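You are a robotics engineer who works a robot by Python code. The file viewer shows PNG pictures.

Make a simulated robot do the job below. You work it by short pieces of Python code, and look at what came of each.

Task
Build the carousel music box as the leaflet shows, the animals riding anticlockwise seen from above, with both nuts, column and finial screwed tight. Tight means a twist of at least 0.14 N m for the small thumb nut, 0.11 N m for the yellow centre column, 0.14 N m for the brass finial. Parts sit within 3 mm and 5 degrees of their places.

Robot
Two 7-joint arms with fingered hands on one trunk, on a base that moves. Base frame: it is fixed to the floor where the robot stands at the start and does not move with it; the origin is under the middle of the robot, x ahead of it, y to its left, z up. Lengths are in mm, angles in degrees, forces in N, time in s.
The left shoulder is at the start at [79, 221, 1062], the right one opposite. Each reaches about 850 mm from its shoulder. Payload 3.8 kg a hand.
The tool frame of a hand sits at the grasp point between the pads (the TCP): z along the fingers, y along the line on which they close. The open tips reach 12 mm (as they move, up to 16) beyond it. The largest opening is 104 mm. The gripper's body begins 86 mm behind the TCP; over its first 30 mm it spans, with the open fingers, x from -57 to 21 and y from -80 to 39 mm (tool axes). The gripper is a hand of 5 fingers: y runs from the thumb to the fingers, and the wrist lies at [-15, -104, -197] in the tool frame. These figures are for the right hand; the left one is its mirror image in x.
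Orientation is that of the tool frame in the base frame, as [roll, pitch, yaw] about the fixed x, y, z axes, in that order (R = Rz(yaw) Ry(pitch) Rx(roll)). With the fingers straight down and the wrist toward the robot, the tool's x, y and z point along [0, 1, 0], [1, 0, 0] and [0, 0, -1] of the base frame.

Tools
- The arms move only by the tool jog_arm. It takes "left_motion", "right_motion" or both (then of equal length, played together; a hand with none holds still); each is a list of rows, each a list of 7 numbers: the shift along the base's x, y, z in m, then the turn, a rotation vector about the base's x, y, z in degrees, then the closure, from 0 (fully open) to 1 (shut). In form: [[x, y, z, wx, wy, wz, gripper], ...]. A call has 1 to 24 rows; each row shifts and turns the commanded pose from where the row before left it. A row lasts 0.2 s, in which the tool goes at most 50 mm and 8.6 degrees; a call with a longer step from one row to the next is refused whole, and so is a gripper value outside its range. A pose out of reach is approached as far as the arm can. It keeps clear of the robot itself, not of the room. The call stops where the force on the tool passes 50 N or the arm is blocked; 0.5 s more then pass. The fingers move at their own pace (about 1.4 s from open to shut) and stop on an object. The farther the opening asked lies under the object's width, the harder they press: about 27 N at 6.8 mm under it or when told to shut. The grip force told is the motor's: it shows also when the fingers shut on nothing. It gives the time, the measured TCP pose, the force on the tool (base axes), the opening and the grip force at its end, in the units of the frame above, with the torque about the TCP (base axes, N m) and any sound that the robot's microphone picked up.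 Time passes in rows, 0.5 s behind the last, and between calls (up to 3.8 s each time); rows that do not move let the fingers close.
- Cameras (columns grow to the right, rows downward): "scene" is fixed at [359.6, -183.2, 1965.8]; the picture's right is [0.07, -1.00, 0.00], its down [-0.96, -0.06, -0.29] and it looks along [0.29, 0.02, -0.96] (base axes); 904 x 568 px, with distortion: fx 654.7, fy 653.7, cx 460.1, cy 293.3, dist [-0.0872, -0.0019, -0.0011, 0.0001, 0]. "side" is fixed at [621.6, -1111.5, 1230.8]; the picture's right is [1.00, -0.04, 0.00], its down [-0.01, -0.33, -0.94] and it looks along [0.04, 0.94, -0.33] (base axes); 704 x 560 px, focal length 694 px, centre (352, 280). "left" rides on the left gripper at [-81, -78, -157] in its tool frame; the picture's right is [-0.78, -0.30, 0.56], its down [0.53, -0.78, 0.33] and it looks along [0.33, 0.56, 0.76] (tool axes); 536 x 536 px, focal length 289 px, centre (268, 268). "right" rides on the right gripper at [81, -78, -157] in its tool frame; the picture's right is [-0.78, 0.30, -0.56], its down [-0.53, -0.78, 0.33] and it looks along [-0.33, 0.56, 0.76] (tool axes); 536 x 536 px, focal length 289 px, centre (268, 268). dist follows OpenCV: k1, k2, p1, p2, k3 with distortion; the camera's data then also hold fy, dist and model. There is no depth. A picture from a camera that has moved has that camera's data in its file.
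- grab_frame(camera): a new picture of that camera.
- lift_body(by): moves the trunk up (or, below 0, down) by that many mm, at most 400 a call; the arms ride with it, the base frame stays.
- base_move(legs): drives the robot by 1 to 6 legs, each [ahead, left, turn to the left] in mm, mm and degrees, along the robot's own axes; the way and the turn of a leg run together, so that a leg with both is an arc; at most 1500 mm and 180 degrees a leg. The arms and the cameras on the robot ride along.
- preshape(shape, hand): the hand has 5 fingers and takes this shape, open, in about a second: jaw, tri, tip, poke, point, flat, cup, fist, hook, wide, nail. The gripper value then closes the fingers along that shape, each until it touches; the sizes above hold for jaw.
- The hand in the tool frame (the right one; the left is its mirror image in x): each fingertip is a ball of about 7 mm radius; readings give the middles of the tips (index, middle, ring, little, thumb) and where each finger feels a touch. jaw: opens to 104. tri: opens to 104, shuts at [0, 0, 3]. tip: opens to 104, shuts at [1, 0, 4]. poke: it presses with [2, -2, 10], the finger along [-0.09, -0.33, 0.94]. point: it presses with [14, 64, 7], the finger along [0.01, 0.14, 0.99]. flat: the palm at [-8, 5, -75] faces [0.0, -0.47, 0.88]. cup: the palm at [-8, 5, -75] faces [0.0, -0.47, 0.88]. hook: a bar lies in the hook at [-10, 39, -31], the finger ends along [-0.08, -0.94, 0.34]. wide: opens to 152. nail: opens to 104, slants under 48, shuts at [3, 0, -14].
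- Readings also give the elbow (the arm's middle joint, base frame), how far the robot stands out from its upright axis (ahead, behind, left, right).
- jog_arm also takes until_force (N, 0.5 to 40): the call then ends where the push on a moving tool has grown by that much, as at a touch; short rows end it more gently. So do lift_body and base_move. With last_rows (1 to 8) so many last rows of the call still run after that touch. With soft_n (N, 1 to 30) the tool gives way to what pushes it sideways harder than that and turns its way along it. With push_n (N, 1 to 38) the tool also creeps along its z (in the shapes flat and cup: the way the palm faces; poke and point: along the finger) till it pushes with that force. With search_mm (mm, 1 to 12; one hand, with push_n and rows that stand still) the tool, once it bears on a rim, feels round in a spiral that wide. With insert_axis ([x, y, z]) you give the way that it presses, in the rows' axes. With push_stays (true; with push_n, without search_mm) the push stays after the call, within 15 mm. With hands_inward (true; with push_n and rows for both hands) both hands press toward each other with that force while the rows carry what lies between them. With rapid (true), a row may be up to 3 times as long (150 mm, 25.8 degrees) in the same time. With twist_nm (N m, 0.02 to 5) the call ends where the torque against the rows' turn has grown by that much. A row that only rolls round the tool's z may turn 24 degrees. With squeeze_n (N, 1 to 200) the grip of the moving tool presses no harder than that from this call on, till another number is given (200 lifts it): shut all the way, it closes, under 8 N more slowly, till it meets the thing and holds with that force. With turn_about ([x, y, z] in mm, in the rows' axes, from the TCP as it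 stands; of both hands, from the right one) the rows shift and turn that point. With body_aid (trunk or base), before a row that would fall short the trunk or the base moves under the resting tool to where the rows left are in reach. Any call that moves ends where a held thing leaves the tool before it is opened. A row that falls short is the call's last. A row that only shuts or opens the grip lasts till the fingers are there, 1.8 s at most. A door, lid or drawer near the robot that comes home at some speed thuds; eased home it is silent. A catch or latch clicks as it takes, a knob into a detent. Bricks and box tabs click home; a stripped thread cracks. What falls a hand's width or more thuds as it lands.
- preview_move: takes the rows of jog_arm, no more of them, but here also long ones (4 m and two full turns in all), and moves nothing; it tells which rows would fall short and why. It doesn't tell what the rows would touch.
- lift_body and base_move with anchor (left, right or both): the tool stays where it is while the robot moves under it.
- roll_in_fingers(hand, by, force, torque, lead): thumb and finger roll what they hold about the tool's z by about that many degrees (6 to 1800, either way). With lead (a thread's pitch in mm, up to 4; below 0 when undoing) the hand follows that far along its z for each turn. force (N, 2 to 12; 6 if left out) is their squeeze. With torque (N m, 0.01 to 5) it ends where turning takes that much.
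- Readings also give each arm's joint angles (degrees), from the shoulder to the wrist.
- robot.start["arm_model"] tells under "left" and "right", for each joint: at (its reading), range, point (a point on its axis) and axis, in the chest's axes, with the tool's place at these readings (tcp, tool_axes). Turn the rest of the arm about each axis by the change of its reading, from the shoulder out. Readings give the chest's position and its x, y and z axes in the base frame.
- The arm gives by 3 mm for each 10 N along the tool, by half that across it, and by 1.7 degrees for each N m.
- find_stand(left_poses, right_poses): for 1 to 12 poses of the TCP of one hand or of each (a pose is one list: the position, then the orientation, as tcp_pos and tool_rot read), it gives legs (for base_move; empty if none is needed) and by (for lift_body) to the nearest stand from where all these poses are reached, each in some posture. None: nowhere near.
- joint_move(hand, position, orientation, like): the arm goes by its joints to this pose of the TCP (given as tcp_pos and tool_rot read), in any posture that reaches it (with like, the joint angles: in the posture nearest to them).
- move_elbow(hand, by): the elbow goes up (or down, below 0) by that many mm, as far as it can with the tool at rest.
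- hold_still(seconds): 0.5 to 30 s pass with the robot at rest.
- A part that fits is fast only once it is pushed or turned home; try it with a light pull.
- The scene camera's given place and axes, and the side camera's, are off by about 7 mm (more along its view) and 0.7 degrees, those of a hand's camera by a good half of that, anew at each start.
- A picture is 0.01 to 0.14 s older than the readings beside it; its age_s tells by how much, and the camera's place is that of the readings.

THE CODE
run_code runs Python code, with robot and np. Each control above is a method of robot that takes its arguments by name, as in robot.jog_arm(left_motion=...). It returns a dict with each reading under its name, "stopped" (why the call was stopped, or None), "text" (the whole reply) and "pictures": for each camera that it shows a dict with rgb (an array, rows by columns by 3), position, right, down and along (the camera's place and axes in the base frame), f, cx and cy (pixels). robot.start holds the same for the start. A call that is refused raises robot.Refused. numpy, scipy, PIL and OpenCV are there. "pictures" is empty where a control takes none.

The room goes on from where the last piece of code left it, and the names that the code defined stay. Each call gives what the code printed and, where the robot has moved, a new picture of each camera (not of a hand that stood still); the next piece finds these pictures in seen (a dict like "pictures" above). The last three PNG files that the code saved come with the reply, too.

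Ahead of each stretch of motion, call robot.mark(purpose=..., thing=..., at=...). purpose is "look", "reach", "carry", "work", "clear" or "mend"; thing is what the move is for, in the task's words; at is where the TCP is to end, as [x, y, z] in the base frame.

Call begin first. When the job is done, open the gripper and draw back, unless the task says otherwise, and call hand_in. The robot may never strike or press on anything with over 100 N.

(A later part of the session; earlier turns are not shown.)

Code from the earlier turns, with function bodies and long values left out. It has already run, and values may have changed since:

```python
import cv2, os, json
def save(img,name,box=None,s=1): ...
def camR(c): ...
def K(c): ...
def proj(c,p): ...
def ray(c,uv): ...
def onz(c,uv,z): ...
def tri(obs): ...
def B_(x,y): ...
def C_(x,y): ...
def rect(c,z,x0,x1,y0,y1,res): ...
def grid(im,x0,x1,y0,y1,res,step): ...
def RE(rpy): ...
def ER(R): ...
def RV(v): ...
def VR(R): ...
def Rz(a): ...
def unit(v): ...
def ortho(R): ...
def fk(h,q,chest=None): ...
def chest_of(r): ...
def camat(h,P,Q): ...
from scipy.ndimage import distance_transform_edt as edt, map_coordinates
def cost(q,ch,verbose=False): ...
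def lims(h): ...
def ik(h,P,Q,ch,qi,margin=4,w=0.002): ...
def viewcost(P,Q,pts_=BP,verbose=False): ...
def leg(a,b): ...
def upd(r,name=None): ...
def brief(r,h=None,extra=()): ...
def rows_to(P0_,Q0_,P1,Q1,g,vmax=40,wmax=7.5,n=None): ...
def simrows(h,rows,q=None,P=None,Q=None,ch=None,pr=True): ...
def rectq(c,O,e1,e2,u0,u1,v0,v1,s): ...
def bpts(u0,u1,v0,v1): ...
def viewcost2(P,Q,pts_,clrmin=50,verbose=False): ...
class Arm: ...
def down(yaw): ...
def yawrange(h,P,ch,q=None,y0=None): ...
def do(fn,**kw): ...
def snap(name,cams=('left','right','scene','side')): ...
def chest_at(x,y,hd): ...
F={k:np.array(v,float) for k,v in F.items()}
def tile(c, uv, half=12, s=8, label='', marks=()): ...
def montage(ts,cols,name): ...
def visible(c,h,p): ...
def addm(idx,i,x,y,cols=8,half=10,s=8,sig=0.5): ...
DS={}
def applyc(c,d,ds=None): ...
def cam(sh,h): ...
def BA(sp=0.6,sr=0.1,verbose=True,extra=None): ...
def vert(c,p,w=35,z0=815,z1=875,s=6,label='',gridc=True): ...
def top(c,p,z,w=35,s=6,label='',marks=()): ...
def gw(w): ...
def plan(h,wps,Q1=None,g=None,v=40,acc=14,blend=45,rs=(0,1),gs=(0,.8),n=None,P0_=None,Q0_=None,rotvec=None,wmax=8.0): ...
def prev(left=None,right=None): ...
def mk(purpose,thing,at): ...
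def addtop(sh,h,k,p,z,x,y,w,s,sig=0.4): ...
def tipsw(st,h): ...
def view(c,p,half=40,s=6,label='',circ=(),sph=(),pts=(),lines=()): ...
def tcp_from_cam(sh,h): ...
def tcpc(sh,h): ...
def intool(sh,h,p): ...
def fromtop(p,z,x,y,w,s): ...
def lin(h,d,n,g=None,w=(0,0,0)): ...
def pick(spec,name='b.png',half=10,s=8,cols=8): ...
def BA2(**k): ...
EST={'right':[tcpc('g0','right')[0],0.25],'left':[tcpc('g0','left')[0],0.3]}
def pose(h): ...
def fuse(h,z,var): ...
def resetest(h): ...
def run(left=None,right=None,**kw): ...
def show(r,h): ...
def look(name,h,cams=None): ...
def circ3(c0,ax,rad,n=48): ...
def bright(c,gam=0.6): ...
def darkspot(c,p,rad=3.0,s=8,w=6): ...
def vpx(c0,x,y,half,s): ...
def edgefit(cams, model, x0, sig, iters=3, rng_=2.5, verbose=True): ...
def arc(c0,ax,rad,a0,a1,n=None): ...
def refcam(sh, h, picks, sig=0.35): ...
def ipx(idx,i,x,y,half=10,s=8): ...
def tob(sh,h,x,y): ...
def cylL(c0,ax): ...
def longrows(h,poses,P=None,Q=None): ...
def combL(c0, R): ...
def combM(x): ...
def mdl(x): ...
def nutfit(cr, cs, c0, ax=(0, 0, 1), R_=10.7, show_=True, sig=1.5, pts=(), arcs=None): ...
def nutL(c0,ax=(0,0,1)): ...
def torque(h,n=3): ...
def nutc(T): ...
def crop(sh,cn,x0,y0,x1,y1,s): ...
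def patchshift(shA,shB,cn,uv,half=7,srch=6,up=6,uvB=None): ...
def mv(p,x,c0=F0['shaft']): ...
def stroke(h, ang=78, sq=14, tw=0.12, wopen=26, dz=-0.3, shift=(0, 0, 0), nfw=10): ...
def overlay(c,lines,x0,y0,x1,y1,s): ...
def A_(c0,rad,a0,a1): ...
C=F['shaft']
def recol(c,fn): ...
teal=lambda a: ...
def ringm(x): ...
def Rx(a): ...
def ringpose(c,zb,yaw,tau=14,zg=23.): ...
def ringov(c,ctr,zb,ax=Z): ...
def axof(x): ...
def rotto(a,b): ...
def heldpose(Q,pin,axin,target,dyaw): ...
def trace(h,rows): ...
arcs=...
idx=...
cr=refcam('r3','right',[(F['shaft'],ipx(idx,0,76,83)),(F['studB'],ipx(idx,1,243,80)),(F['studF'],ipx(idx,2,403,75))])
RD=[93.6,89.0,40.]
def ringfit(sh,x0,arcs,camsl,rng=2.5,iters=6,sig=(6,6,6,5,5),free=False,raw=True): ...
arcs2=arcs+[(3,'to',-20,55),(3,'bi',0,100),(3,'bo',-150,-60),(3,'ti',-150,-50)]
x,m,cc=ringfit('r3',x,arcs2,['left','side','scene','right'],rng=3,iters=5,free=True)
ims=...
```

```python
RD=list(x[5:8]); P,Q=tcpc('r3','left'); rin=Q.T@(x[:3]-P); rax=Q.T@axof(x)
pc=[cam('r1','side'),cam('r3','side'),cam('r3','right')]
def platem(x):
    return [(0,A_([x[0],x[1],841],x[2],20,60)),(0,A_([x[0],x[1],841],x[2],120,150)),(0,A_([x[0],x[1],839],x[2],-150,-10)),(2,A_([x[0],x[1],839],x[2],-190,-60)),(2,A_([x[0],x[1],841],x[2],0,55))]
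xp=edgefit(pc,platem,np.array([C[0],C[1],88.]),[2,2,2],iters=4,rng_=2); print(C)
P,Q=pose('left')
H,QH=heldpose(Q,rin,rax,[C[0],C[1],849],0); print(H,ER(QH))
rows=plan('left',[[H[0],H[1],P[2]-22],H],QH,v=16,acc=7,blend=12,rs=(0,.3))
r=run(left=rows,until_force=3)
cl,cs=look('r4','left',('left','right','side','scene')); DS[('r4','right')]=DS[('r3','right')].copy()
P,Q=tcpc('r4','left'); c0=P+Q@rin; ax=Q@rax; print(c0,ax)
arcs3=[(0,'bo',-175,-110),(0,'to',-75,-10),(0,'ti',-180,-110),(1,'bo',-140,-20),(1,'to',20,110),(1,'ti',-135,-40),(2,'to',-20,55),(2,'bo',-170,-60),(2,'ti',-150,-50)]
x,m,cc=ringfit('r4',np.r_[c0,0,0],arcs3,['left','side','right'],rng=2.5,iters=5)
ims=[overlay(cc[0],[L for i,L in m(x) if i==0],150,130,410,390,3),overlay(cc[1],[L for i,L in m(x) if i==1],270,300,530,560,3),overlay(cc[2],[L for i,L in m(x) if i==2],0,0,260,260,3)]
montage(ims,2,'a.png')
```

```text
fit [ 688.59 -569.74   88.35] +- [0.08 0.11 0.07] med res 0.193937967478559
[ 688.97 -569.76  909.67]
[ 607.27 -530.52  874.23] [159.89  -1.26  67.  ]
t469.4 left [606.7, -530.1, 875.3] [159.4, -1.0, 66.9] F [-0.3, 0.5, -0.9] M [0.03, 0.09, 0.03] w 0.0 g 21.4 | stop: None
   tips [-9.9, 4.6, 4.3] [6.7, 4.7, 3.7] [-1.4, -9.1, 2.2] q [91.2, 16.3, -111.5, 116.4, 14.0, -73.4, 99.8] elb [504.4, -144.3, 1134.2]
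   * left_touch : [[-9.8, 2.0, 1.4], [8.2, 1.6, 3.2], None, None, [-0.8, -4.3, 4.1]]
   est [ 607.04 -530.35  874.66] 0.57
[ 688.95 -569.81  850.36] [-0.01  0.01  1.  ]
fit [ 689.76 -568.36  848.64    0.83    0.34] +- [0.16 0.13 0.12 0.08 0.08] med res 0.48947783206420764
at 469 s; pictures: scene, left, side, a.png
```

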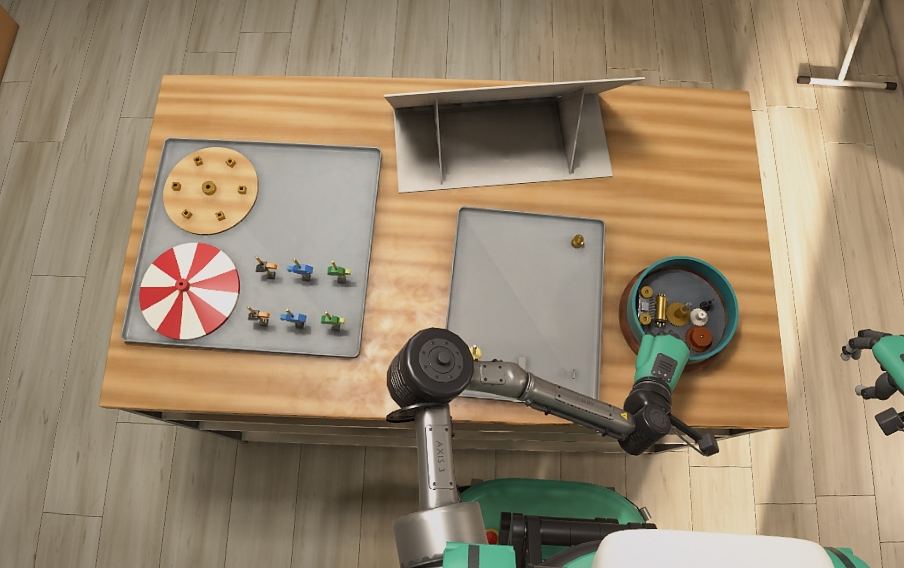

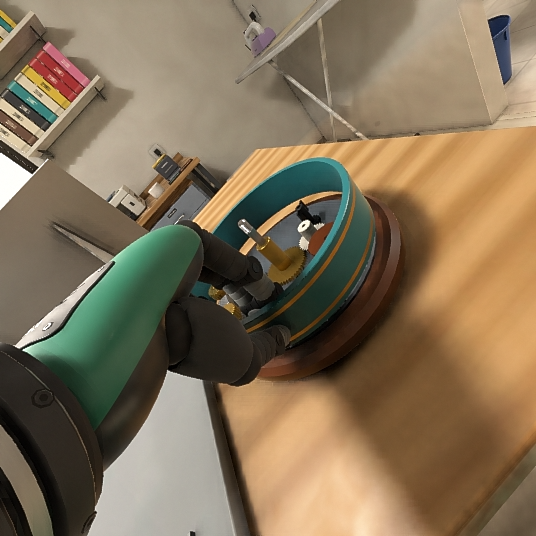

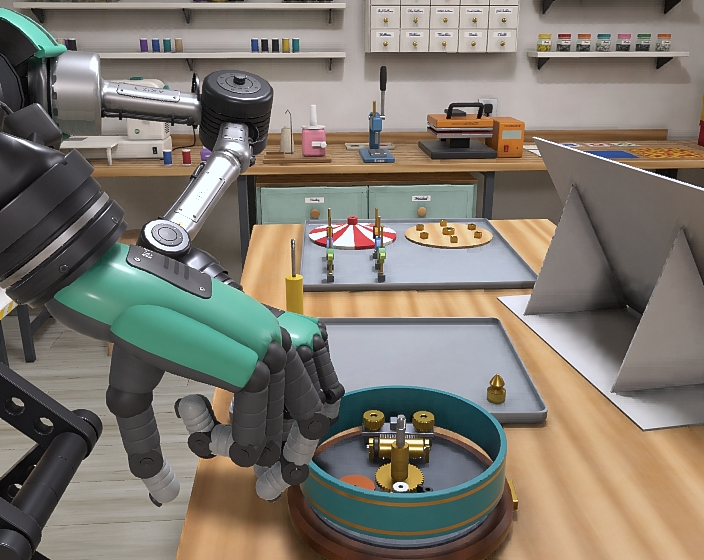

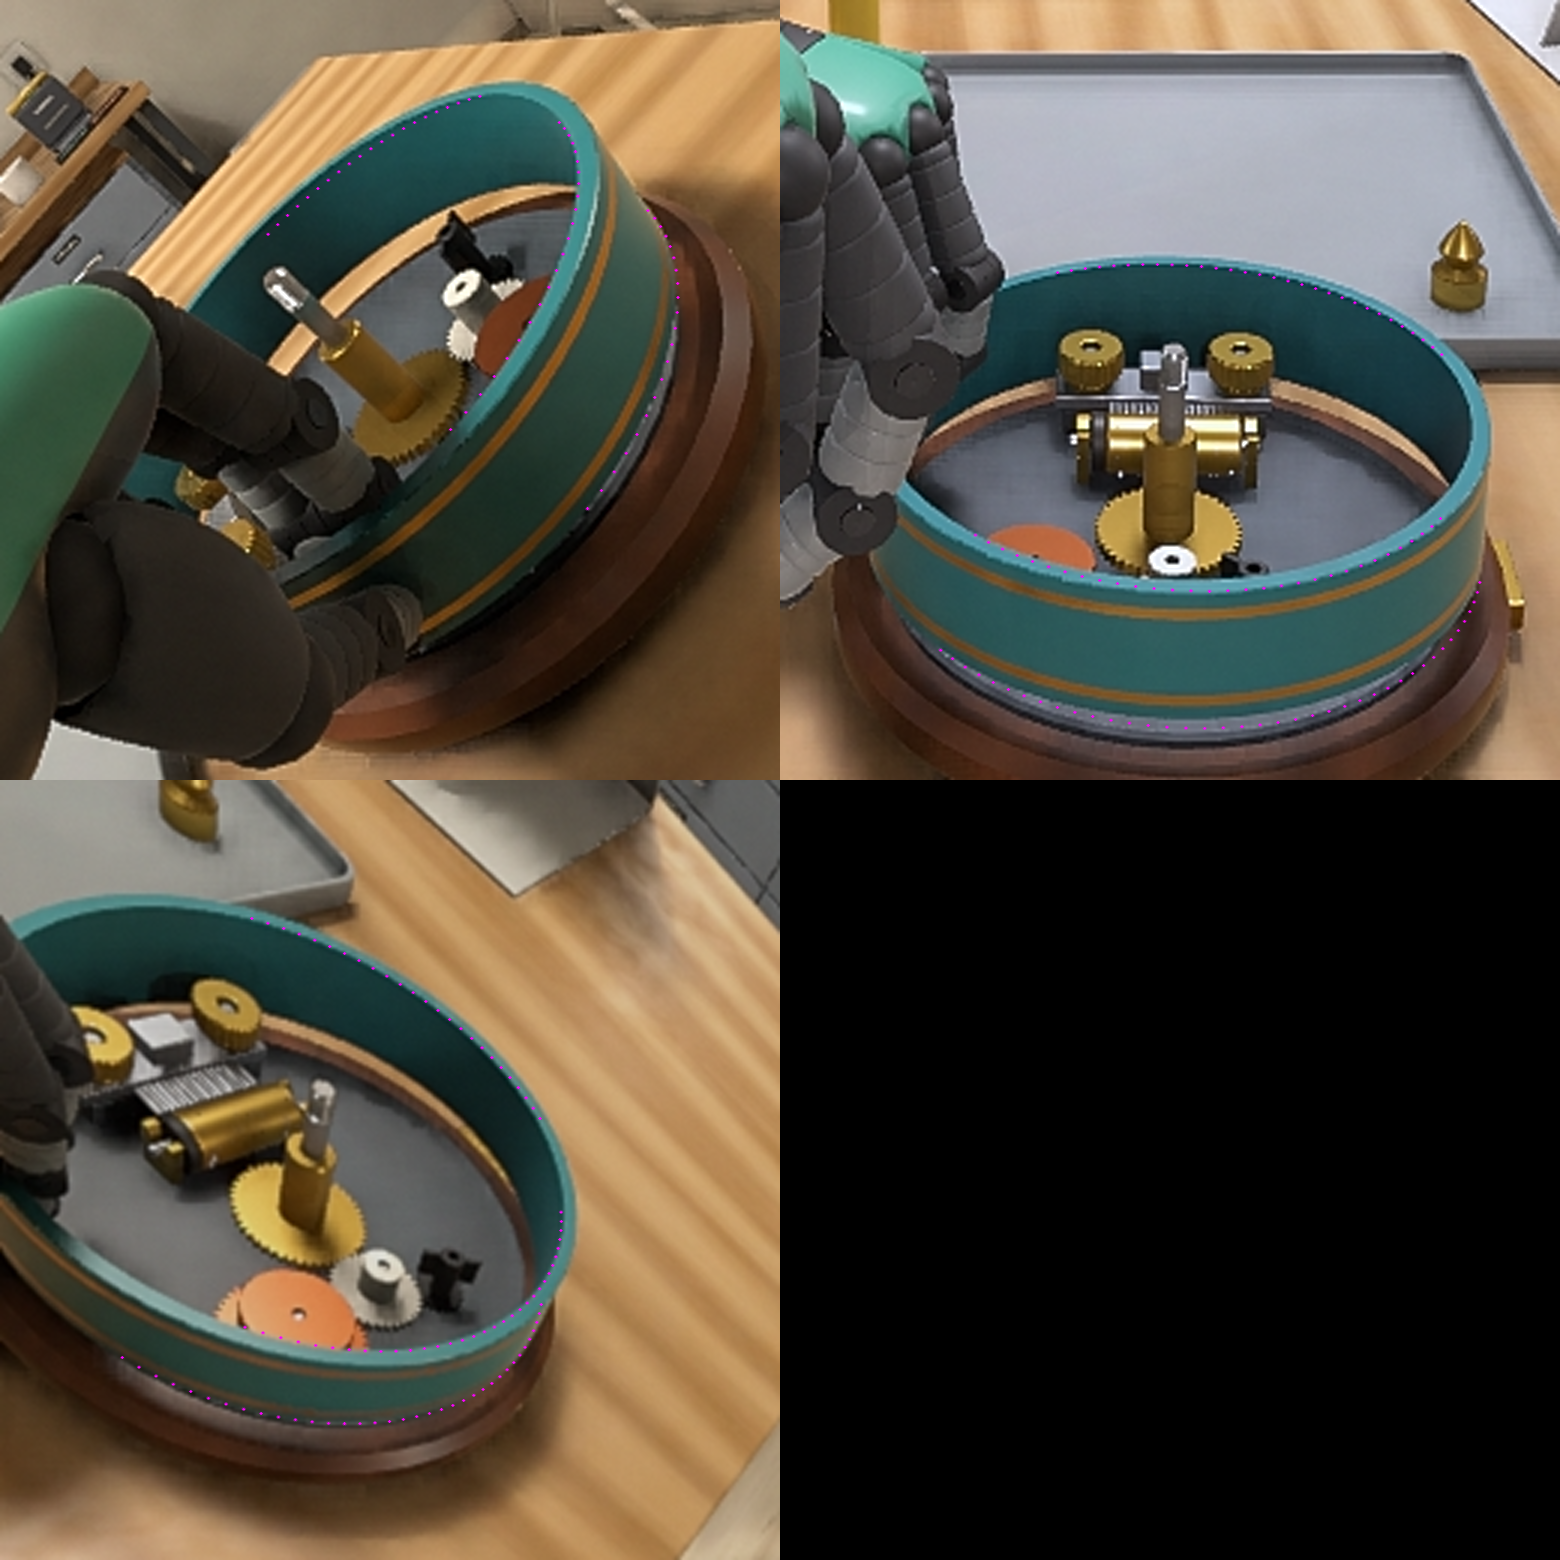

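```python
x,m,cc=ringfit('r4',[688,-570,853,0,0],arcs3,['left','side','right'],rng=4,iters=5,raw=False)
x,m,cc=ringfit('r4',x,arcs3,['left','side','right'],rng=1.5,iters=4,raw=True)
ims=[overlay(cc[0],[L for i,L in m(x) if i==0],150,130,410,390,3),overlay(cc[1],[L for i,L in m(x) if i==1],270,300,530,560,3),overlay(cc[2],[L for i,L in m(x) if i==2],0,0,260,260,3)]
save(np.hstack(ims),'a.png')
```

```text
fit [ 688.76 -567.21  851.57   -0.65    0.73] +- [0.23 0.16 0.13 0.09 0.06] med res 0.5004635403471849
fit [ 689.64 -568.65  851.67   -0.77    0.49] +- [0.12 0.08 0.08 0.06 0.05] med res 0.1996170702557549
at 469 s; pictures: none, as the robot has not moved
```

```python
save(np.hstack([overlay(cc[1],[L for i,L in m(x) if i==1],280,370,520,560,4),overlay(cc[2],[L for i,L in m(x) if i==2],0,30,210,220,4)]),'b.png')
```

```text
at 469 s; pictures: b.png
```

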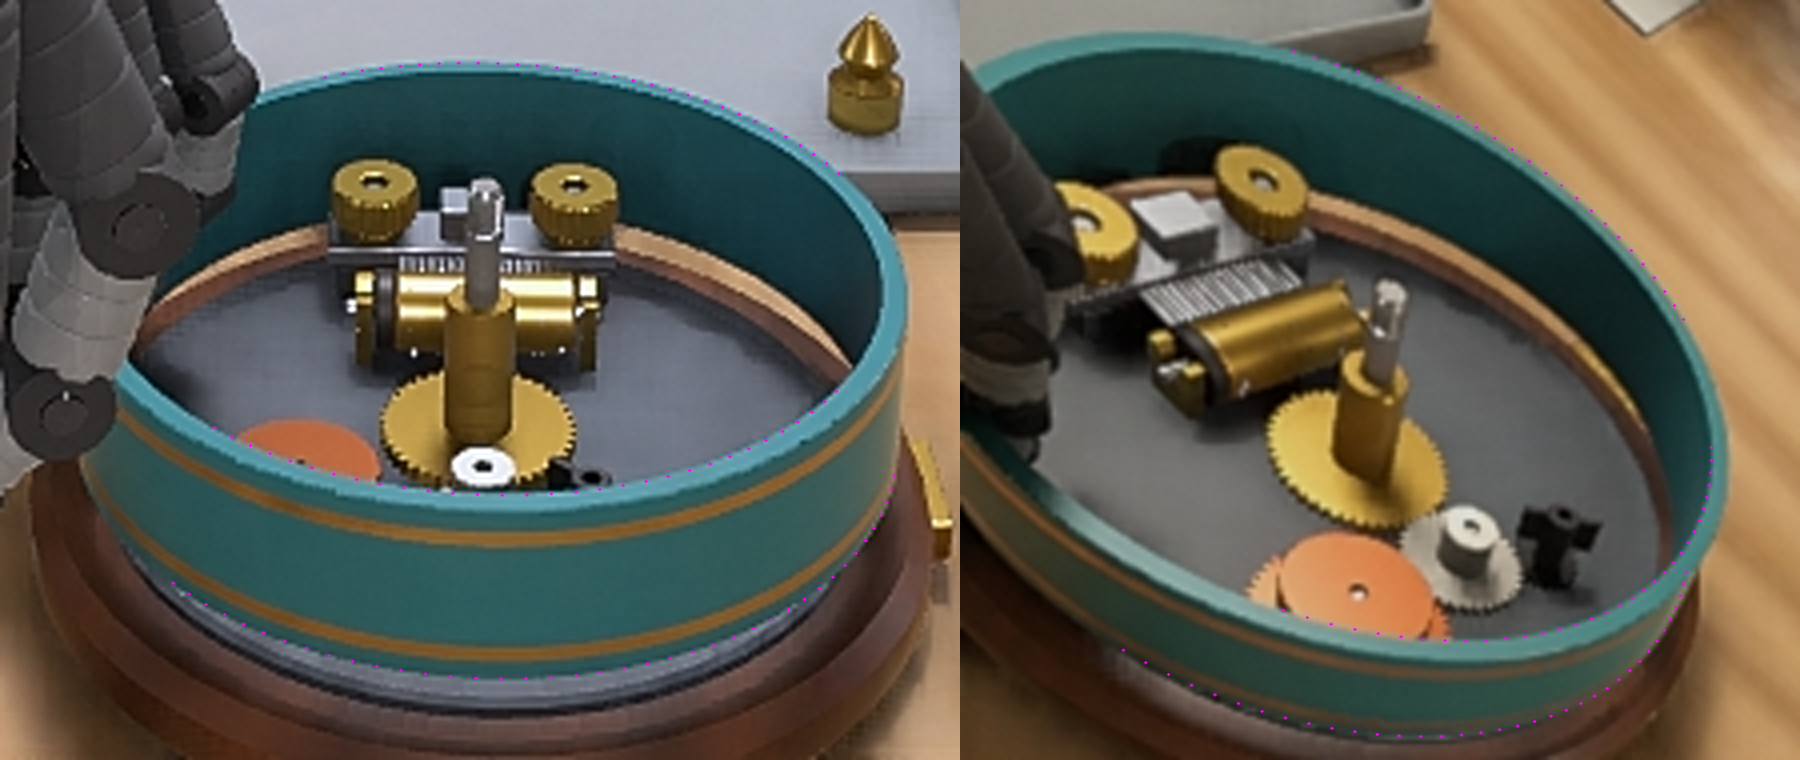

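```python
P,Q=tcpc('r4','left'); rin=Q.T@(x[:3]-P); rax=Q.T@axof(x)
P,Q=pose('left')
H,QH=heldpose(Q,rin,rax,[688.7,-569.75,846],0); w=VR(QH@Q.T); print(H-P,w)
rows=lin('left',H-P,2,w=w)+lin('left',[0,0,-11],8)
r=run(left=rows,until_force=3)
cl,cs=look('r5','left',('left','right','side','scene')); DS[('r5','right')]=DS[('r3','right')].copy()
P,Q=tcpc('r5','left'); c0=P+Q@rin; print(c0)
x,m,cc=ringfit('r5',np.r_[c0,0,0],arcs3,['left','side','right'],rng=3.5,iters=5,raw=False)
x,m,cc=ringfit('r5',x,arcs3,['left','side','right'],rng=1.5,iters=4,raw=True)
save(np.hstack([overlay(cc[1],[L for i,L in m(x) if i==1],280,370,520,560,4),overlay(cc[2],[L for i,L in m(x) if i==2],0,30,210,220,4)]),'b.png')
```

```text
[-0.54 -1.15 -4.23] [0.55 0.83 0.  ]
t471.6 left [605.5, -530.9, 866.9] [160.3, -1.2, 67.0] F [-0.4, -0.4, -0.7] M [0.03, 0.07, 0.0] w 0.6 g 21.8 | stop: stopped in row 8 (left hand): the force on the tool changed by as much as was asked; the commanded pose now lies on the row's line, as far along as the tool got
   tips [-9.9, 4.6, 4.3] [10.0, 4.9, 4.2] [-0.5, -10.5, 1.6] q [90.1, 15.8, -111.6, 115.3, 13.9, -73.1, 99.3] elb [503.6, -145.6, 1132.0]
   * left_touch : [[-9.6, 1.5, 2.0], [10.4, 0.8, 2.6], None, None, [-1.9, -4.5, 4.7]]
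   est [ 605.5 -530.9  866.9] 0.89
[ 687.93 -569.81  841.86]
fit [ 688.1  -568.6   843.04   -2.53   -0.13] +- [0.18 0.18 0.14 0.1  0.06] med res 0.21133970933514604
fit [ 689.15 -567.38  841.87   -3.08   -0.44] +- [0.18 0.16 0.16 0.1  0.08] med res 0.10269362214878455
at 472 s; pictures: scene, left, side, b.png
```

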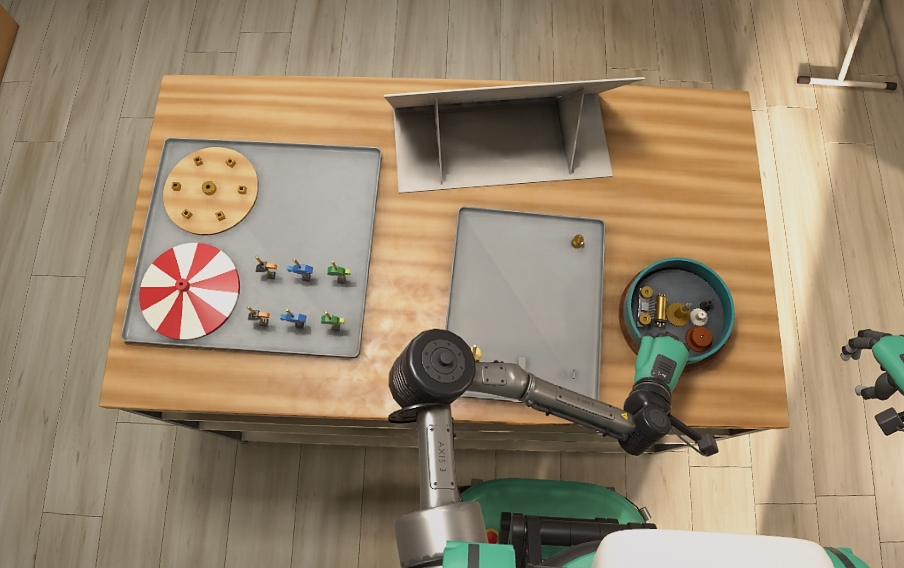

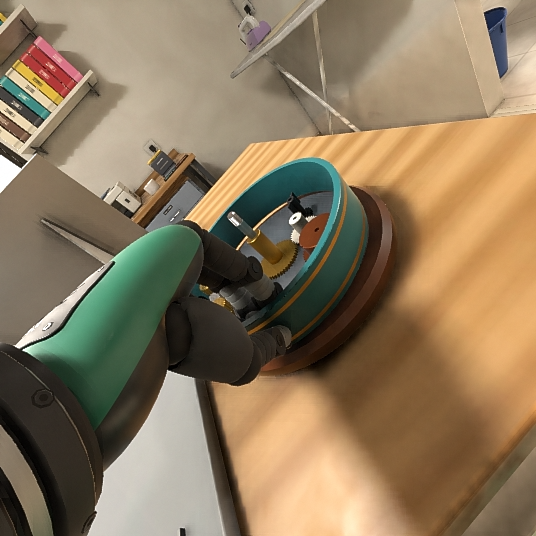

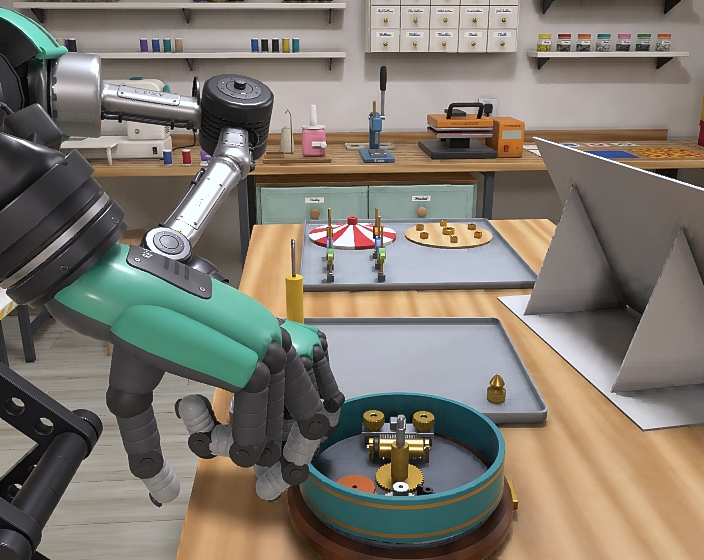

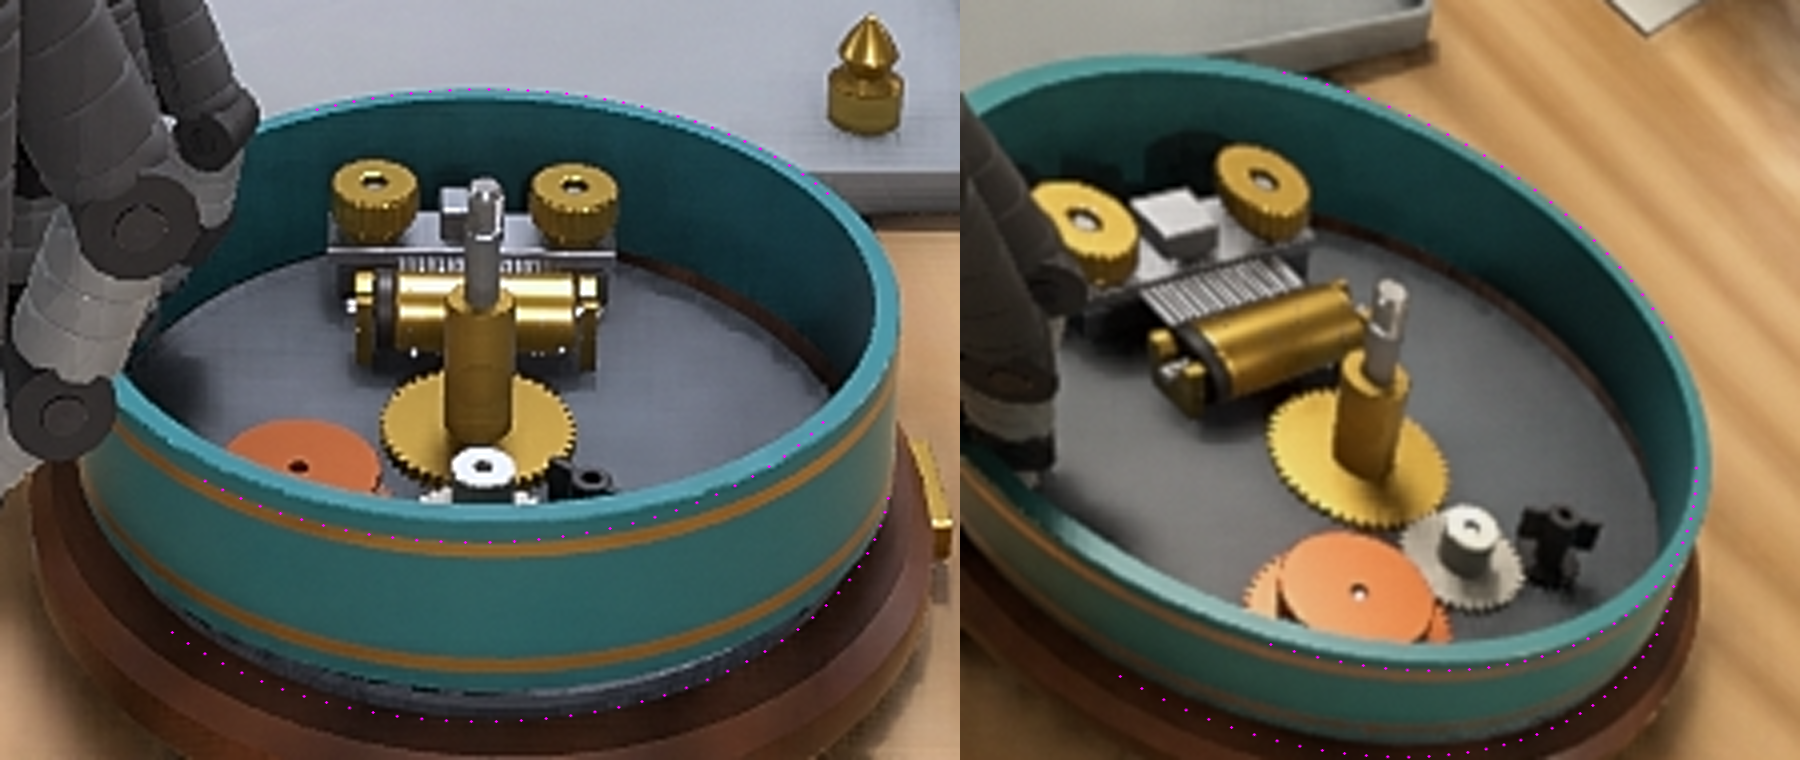

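```python
from scipy.optimize import minimize
def ringscore(sh,arcs,camsl):
    cc=[cam(sh,k) for k in camsl]; T=[cv2.GaussianBlur(teal(c['rgb'].astype(np.float32)),(0,0),0.7) for c in cc]
    def sc(x,d=1.2):
        ax=axof(x); c0=np.array(x[:3]); ro,ri,hh=RD; s=0
        for ci,e,a0,a1 in arcs:
            n=max(6,int(abs(a1-a0)/3)); cen=c0+(hh*ax if e[0]=='t' else 0); rr=ro if e[1]=='o' else ri
            uv=proj(cc[ci],arc(cen,ax,rr,a0,a1,n=n)); uo=proj(cc[ci],arc(cen,ax,rr+(1 if e[1]=='o' else -1),a0,a1,n=n))
            t=np.gradient(uv,axis=0); nr=np.stack([t[:,1],-t[:,0]],1); nr/=np.linalg.norm(nr,axis=1)[:,None]; nr*=np.sign(((uo-uv)*nr).sum(1))[:,None]
            f=lambda q: map_coordinates(T[ci],[q[:,1],q[:,0]],order=1,mode='nearest')
            s+=(np.clip(f(uv-d*nr),0,70)-np.clip(f(uv+d*nr),0,70)).sum()
        return -s
    return sc
sc=ringscore('r5',arcs3,['left','side','right'])
x=np.array([688,-569,846,0,1.5])
for d in (5,3,1.5):
    x=minimize(lambda y:sc(y,d),x,method='Powell').x; print(x,sc(x,d))
x,m,cc=ringfit('r5',x,arcs3,['left','side','right'],rng=1.3,iters=3,raw=True)
save(np.hstack([overlay(cc[1],[L for i,L in m(x) if i==1],280,370,520,560,4),overlay(cc[2],[L for i,L in m(x) if i==2],0,30,210,220,4)]),'b.png')
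save(np.hstack([overlay(cc[0],[L for i,L in m(x) if i==0],170,140,410,390,4),cv2.resize(crop('r5','scene',610,245,750,385,6),(840,1000))]),'a.png')
ax=axof(x)
for a in range(0,360,45): print(a,arc(x[:3],ax,88.5,a,a+1,n=2)[0].round(1))
```

```text
[ 695.79 -562.39  840.59   -3.33    1.29] -12910.034
[ 692.95 -562.79  841.43   -2.14    1.77] -12237.605
[ 689.37 -564.62  843.85   -0.94    1.47] -8927.789
fit [ 689.79 -565.61  843.97   -1.09    1.93] +- [0.15 0.1  0.1  0.08 0.06] med res 0.3117723819835034
0 [ 778.3 -565.6  845.6]
45 [ 752.4 -503.   843.1]
90 [ 689.8 -477.2  841. ]
135 [ 627.2 -503.1  840.7]
180 [ 601.3 -565.7  842.3]
225 [ 627.2 -628.2  844.9]
270 [ 689.8 -654.1  847. ]
315 [ 752.4 -628.1  847.3]
at 472 s; pictures: b.png, a.png
```

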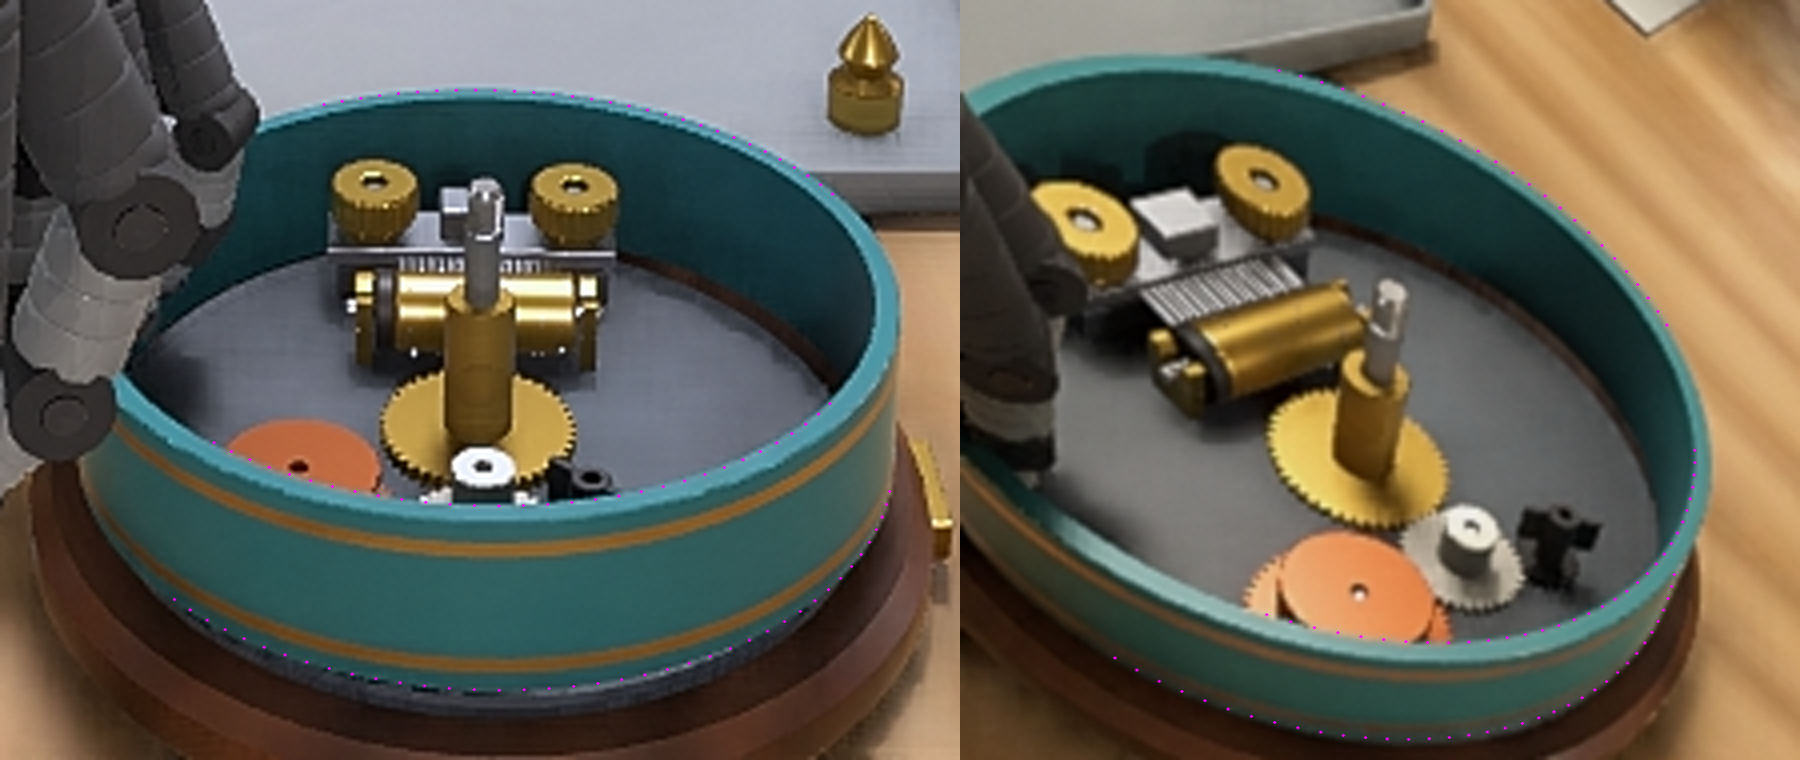

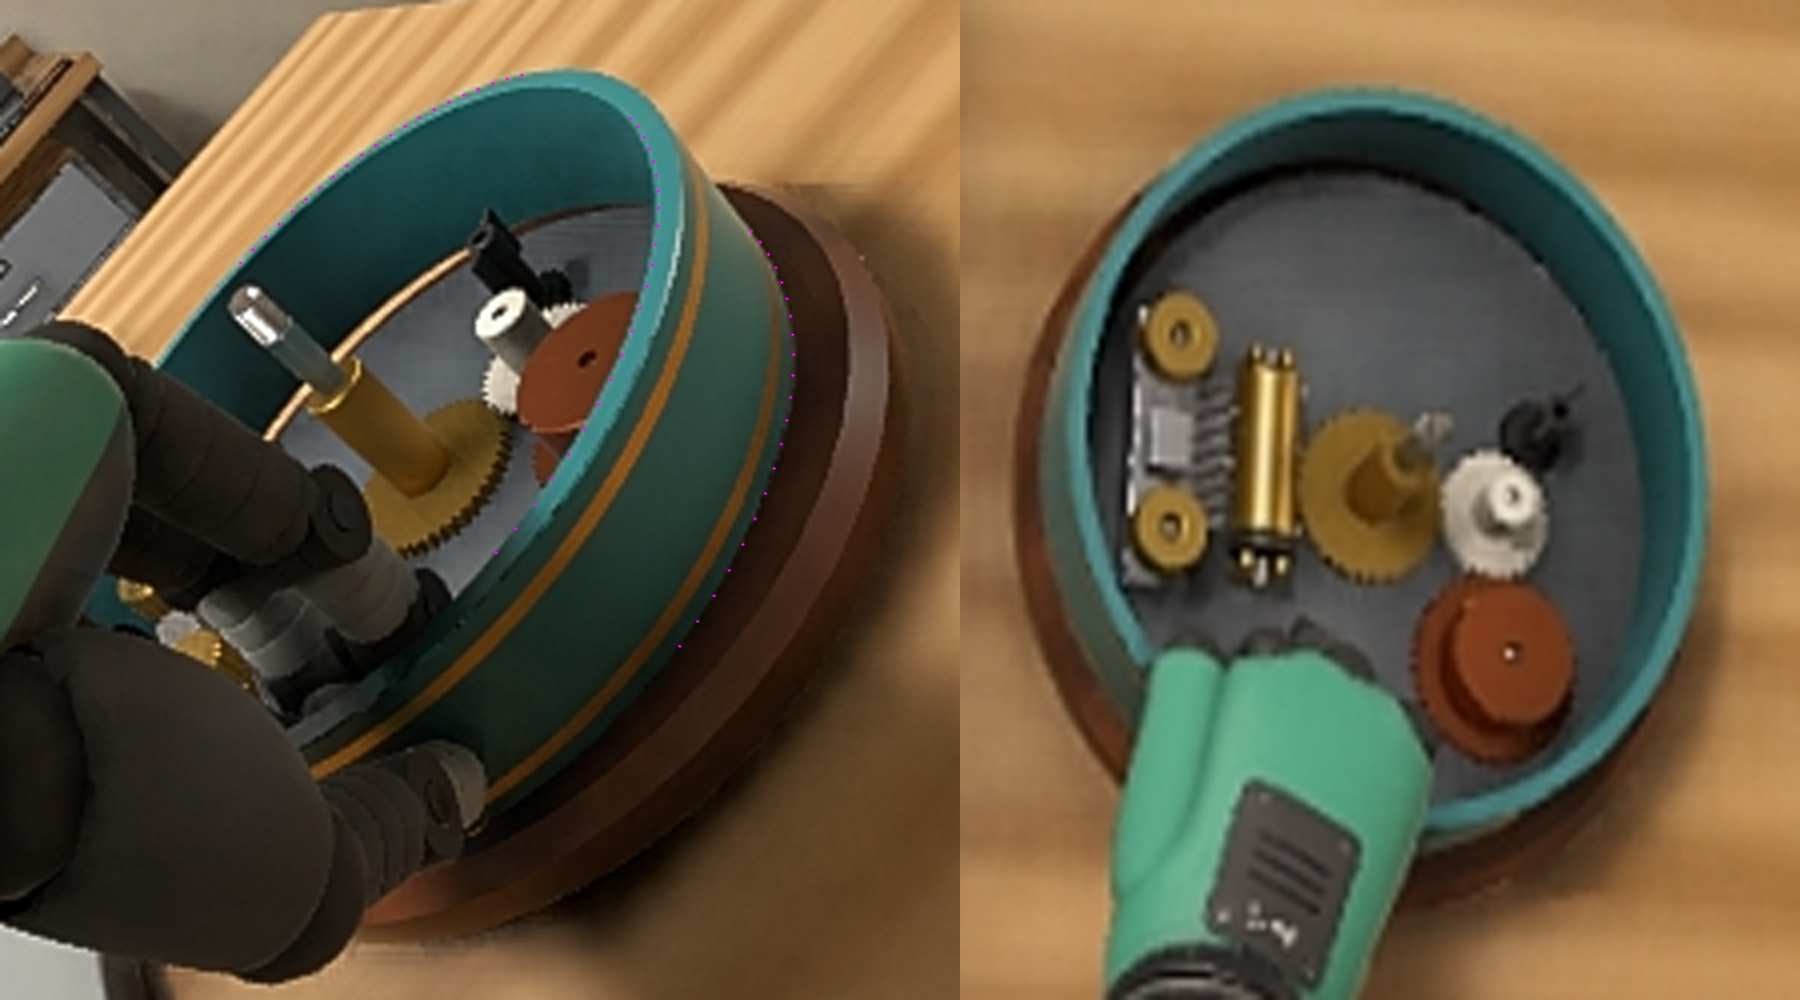

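```python
P,Q=tcpc('r5','left'); rin=Q.T@(x[:3]-P); rax=Q.T@axof(x)
P,Q=pose('left'); PC=np.array([688.7,-569.75])
a0=np.degrees(np.arctan2(*(x[:2]-P[:2])[::-1])); a1=np.degrees(np.arctan2(*(PC-P[:2])[::-1])); print(a1-a0)
H,QH=heldpose(Q,rin,rax,[PC[0],PC[1],842.5],a1-a0); w=VR(QH@Q.T); print(H-P,w)
r=run(left=lin('left',H-P,4,w=w),until_force=4)
cl,cs=look('r6','left',('left','right','side','scene')); DS[('r6','right')]=DS[('r3','right')].copy()
def ringnow(sh,x0):
    sc=ringscore(sh,arcs3,['left','side','right']); x=np.array(x0,float)
    for d in (3,1.5): x=minimize(lambda y:sc(y,d),x,method='Powell').x
    x,m,cc=ringfit(sh,x,arcs3,['left','side','right'],rng=1.3,iters=3,raw=True)
    save(np.hstack([overlay(cc[1],[L for i,L in m(x) if i==1],280,370,520,560,4),overlay(cc[2],[L for i,L in m(x) if i==2],0,30,210,220,4)]),'b.png')
    return x
x=ringnow('r6',[688.7,-569,842.5,0,0])
```

```text
-2.669882103632073
[ 0.91 -1.29  1.25] [ 1.87  1.13 -2.67]
t472.8 left [606.6, -532.0, 867.6] [162.2, -2.7, 64.3] F [-0.9, 0.1, -0.4] M [0.01, 0.08, 0.01] w 0.0 g 22.0 | stop: None
   tips [-9.9, 4.6, 4.3] [7.7, 5.4, 4.6] [-0.5, -10.5, 1.6] q [91.4, 16.0, -111.3, 114.8, 17.0, -70.5, 95.6] elb [504.4, -149.9, 1134.6]
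   * left_touch : [[-9.4, 1.4, 1.9], [9.4, 1.7, 2.9], None, None, [-0.8, -5.4, 3.3]]
   est [ 606.69 -532.53  867.68] 0.53
fit [ 688.97 -569.21  841.99   -0.27   -1.06] +- [0.13 0.09 0.09 0.08 0.06] med res 0.22775831318441356
at 473 s; pictures: scene, left, side, b.png
```

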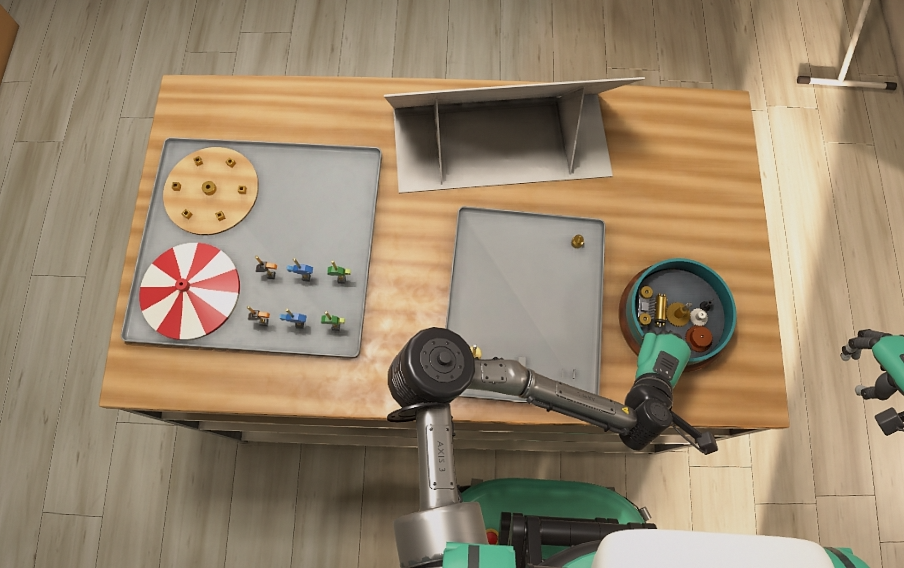

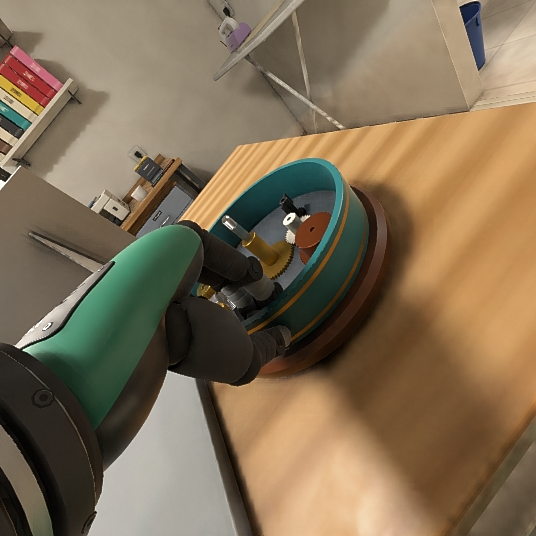

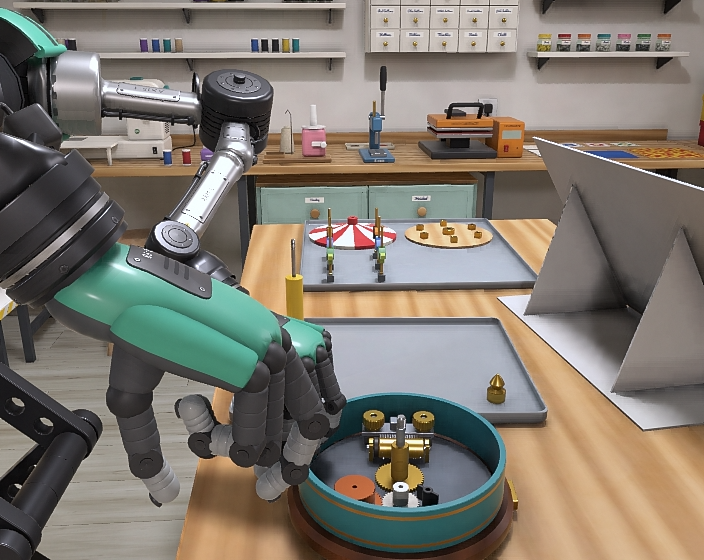

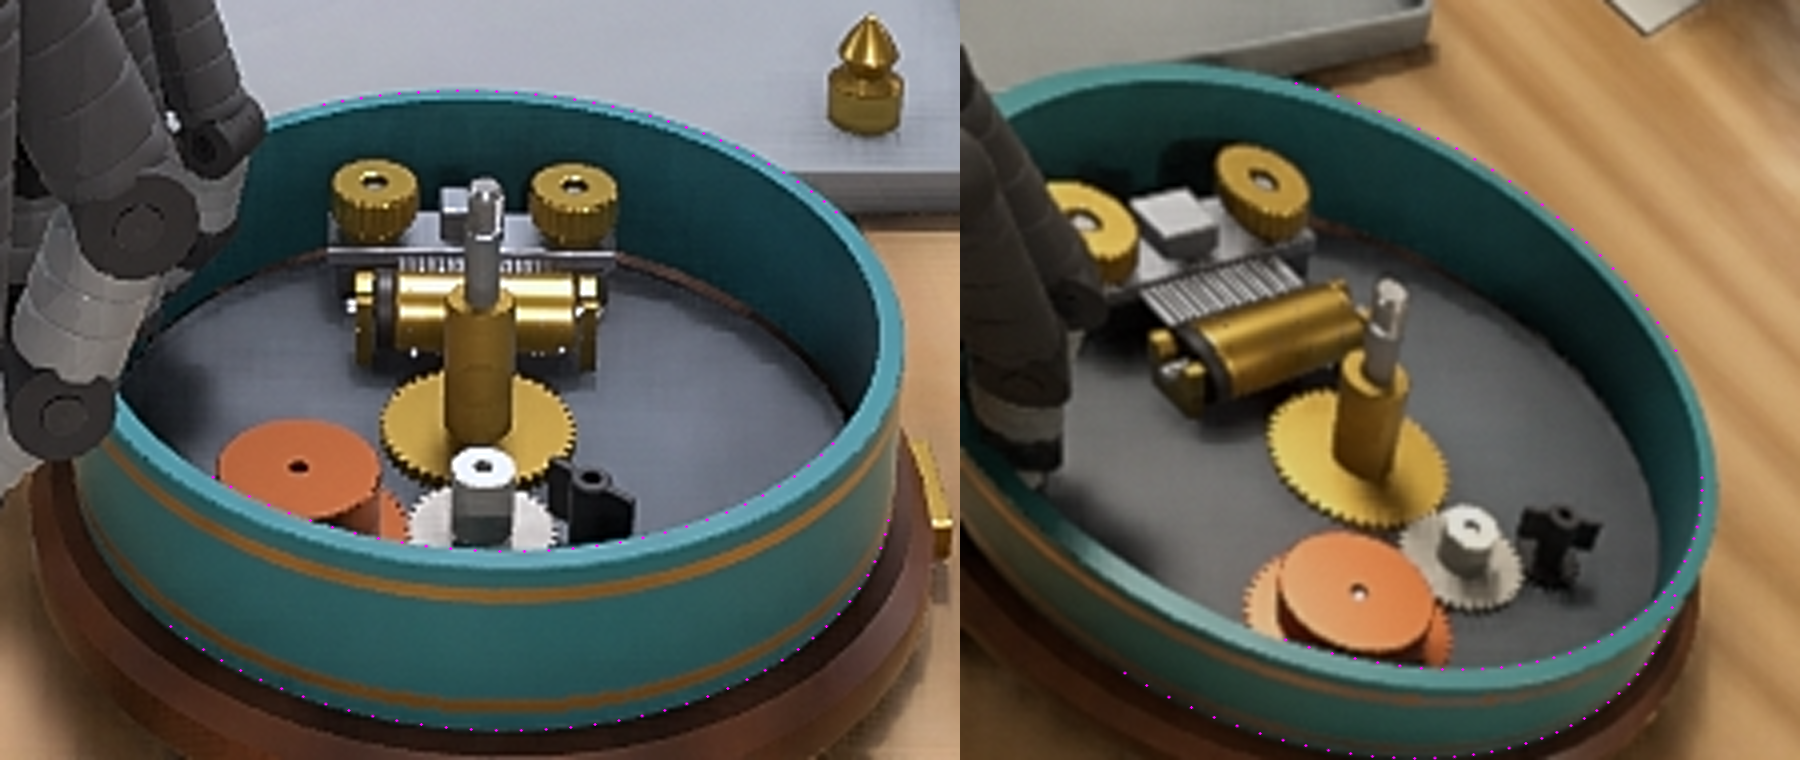

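```python
r=run(left=lin('left',[0,0,-6],6,w=[-0.9,0,0]),until_force=5)
r=run(left=[[0,0,0,0,0,0,gw(18)]])
cl,cs=look('r7','left',('left','right','side','scene')); DS[('r7','right')]=DS[('r3','right')].copy()
x=ringnow('r7',[688.7,-569.7,839,0,0])
```

```text
t474.6 left [608.3, -532.6, 865.5] [162.0, -2.1, 64.3] F [0.5, 0.2, 0.4] M [0.01, 0.06, -0.05] w 0.0 g 22.1 | stop: stopped in row 6 (left hand): the force on the tool changed by as much as was asked; the commanded pose now lies on the row's line, as far along as the tool got
   tips [-9.9, 4.6, 4.3] [7.7, 5.4, 4.6] [-0.5, -10.5, 1.6] q [90.8, 16.2, -111.3, 114.5, 16.3, -70.0, 95.9] elb [502.9, -146.9, 1131.0]
   * left_touch : [[-10.3, 1.7, 1.8], [9.0, 1.4, 2.1], None, None, [-1.2, -4.8, 4.5]]
   est [ 608.3 -532.6  865.5] 0.89
t476.1 left [607.8, -532.4, 864.4] [162.0, -2.3, 64.4] F [0.8, -0.2, -0.2] M [0.02, -0.02, 0.01] w 20.6 g 0.0 | stop: None
   tips [-9.1, 16.3, 3.7] [8.6, 16.6, 4.4] [0.0, -17.0, 2.0] q [90.7, 16.2, -111.4, 114.5, 16.0, -70.0, 96.0] elb [503.6, -144.7, 1128.2]
   * left_mean force : [0.17, 0.07, 0.53]
   est [ 608.3 -532.6  865.5] 0.89
fit [ 689.69 -569.99  839.57    0.43   -0.13] +- [0.13 0.11 0.1  0.08 0.06] med res 0.3077337185868242
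at 476 s; pictures: scene, left, side, b.png
```

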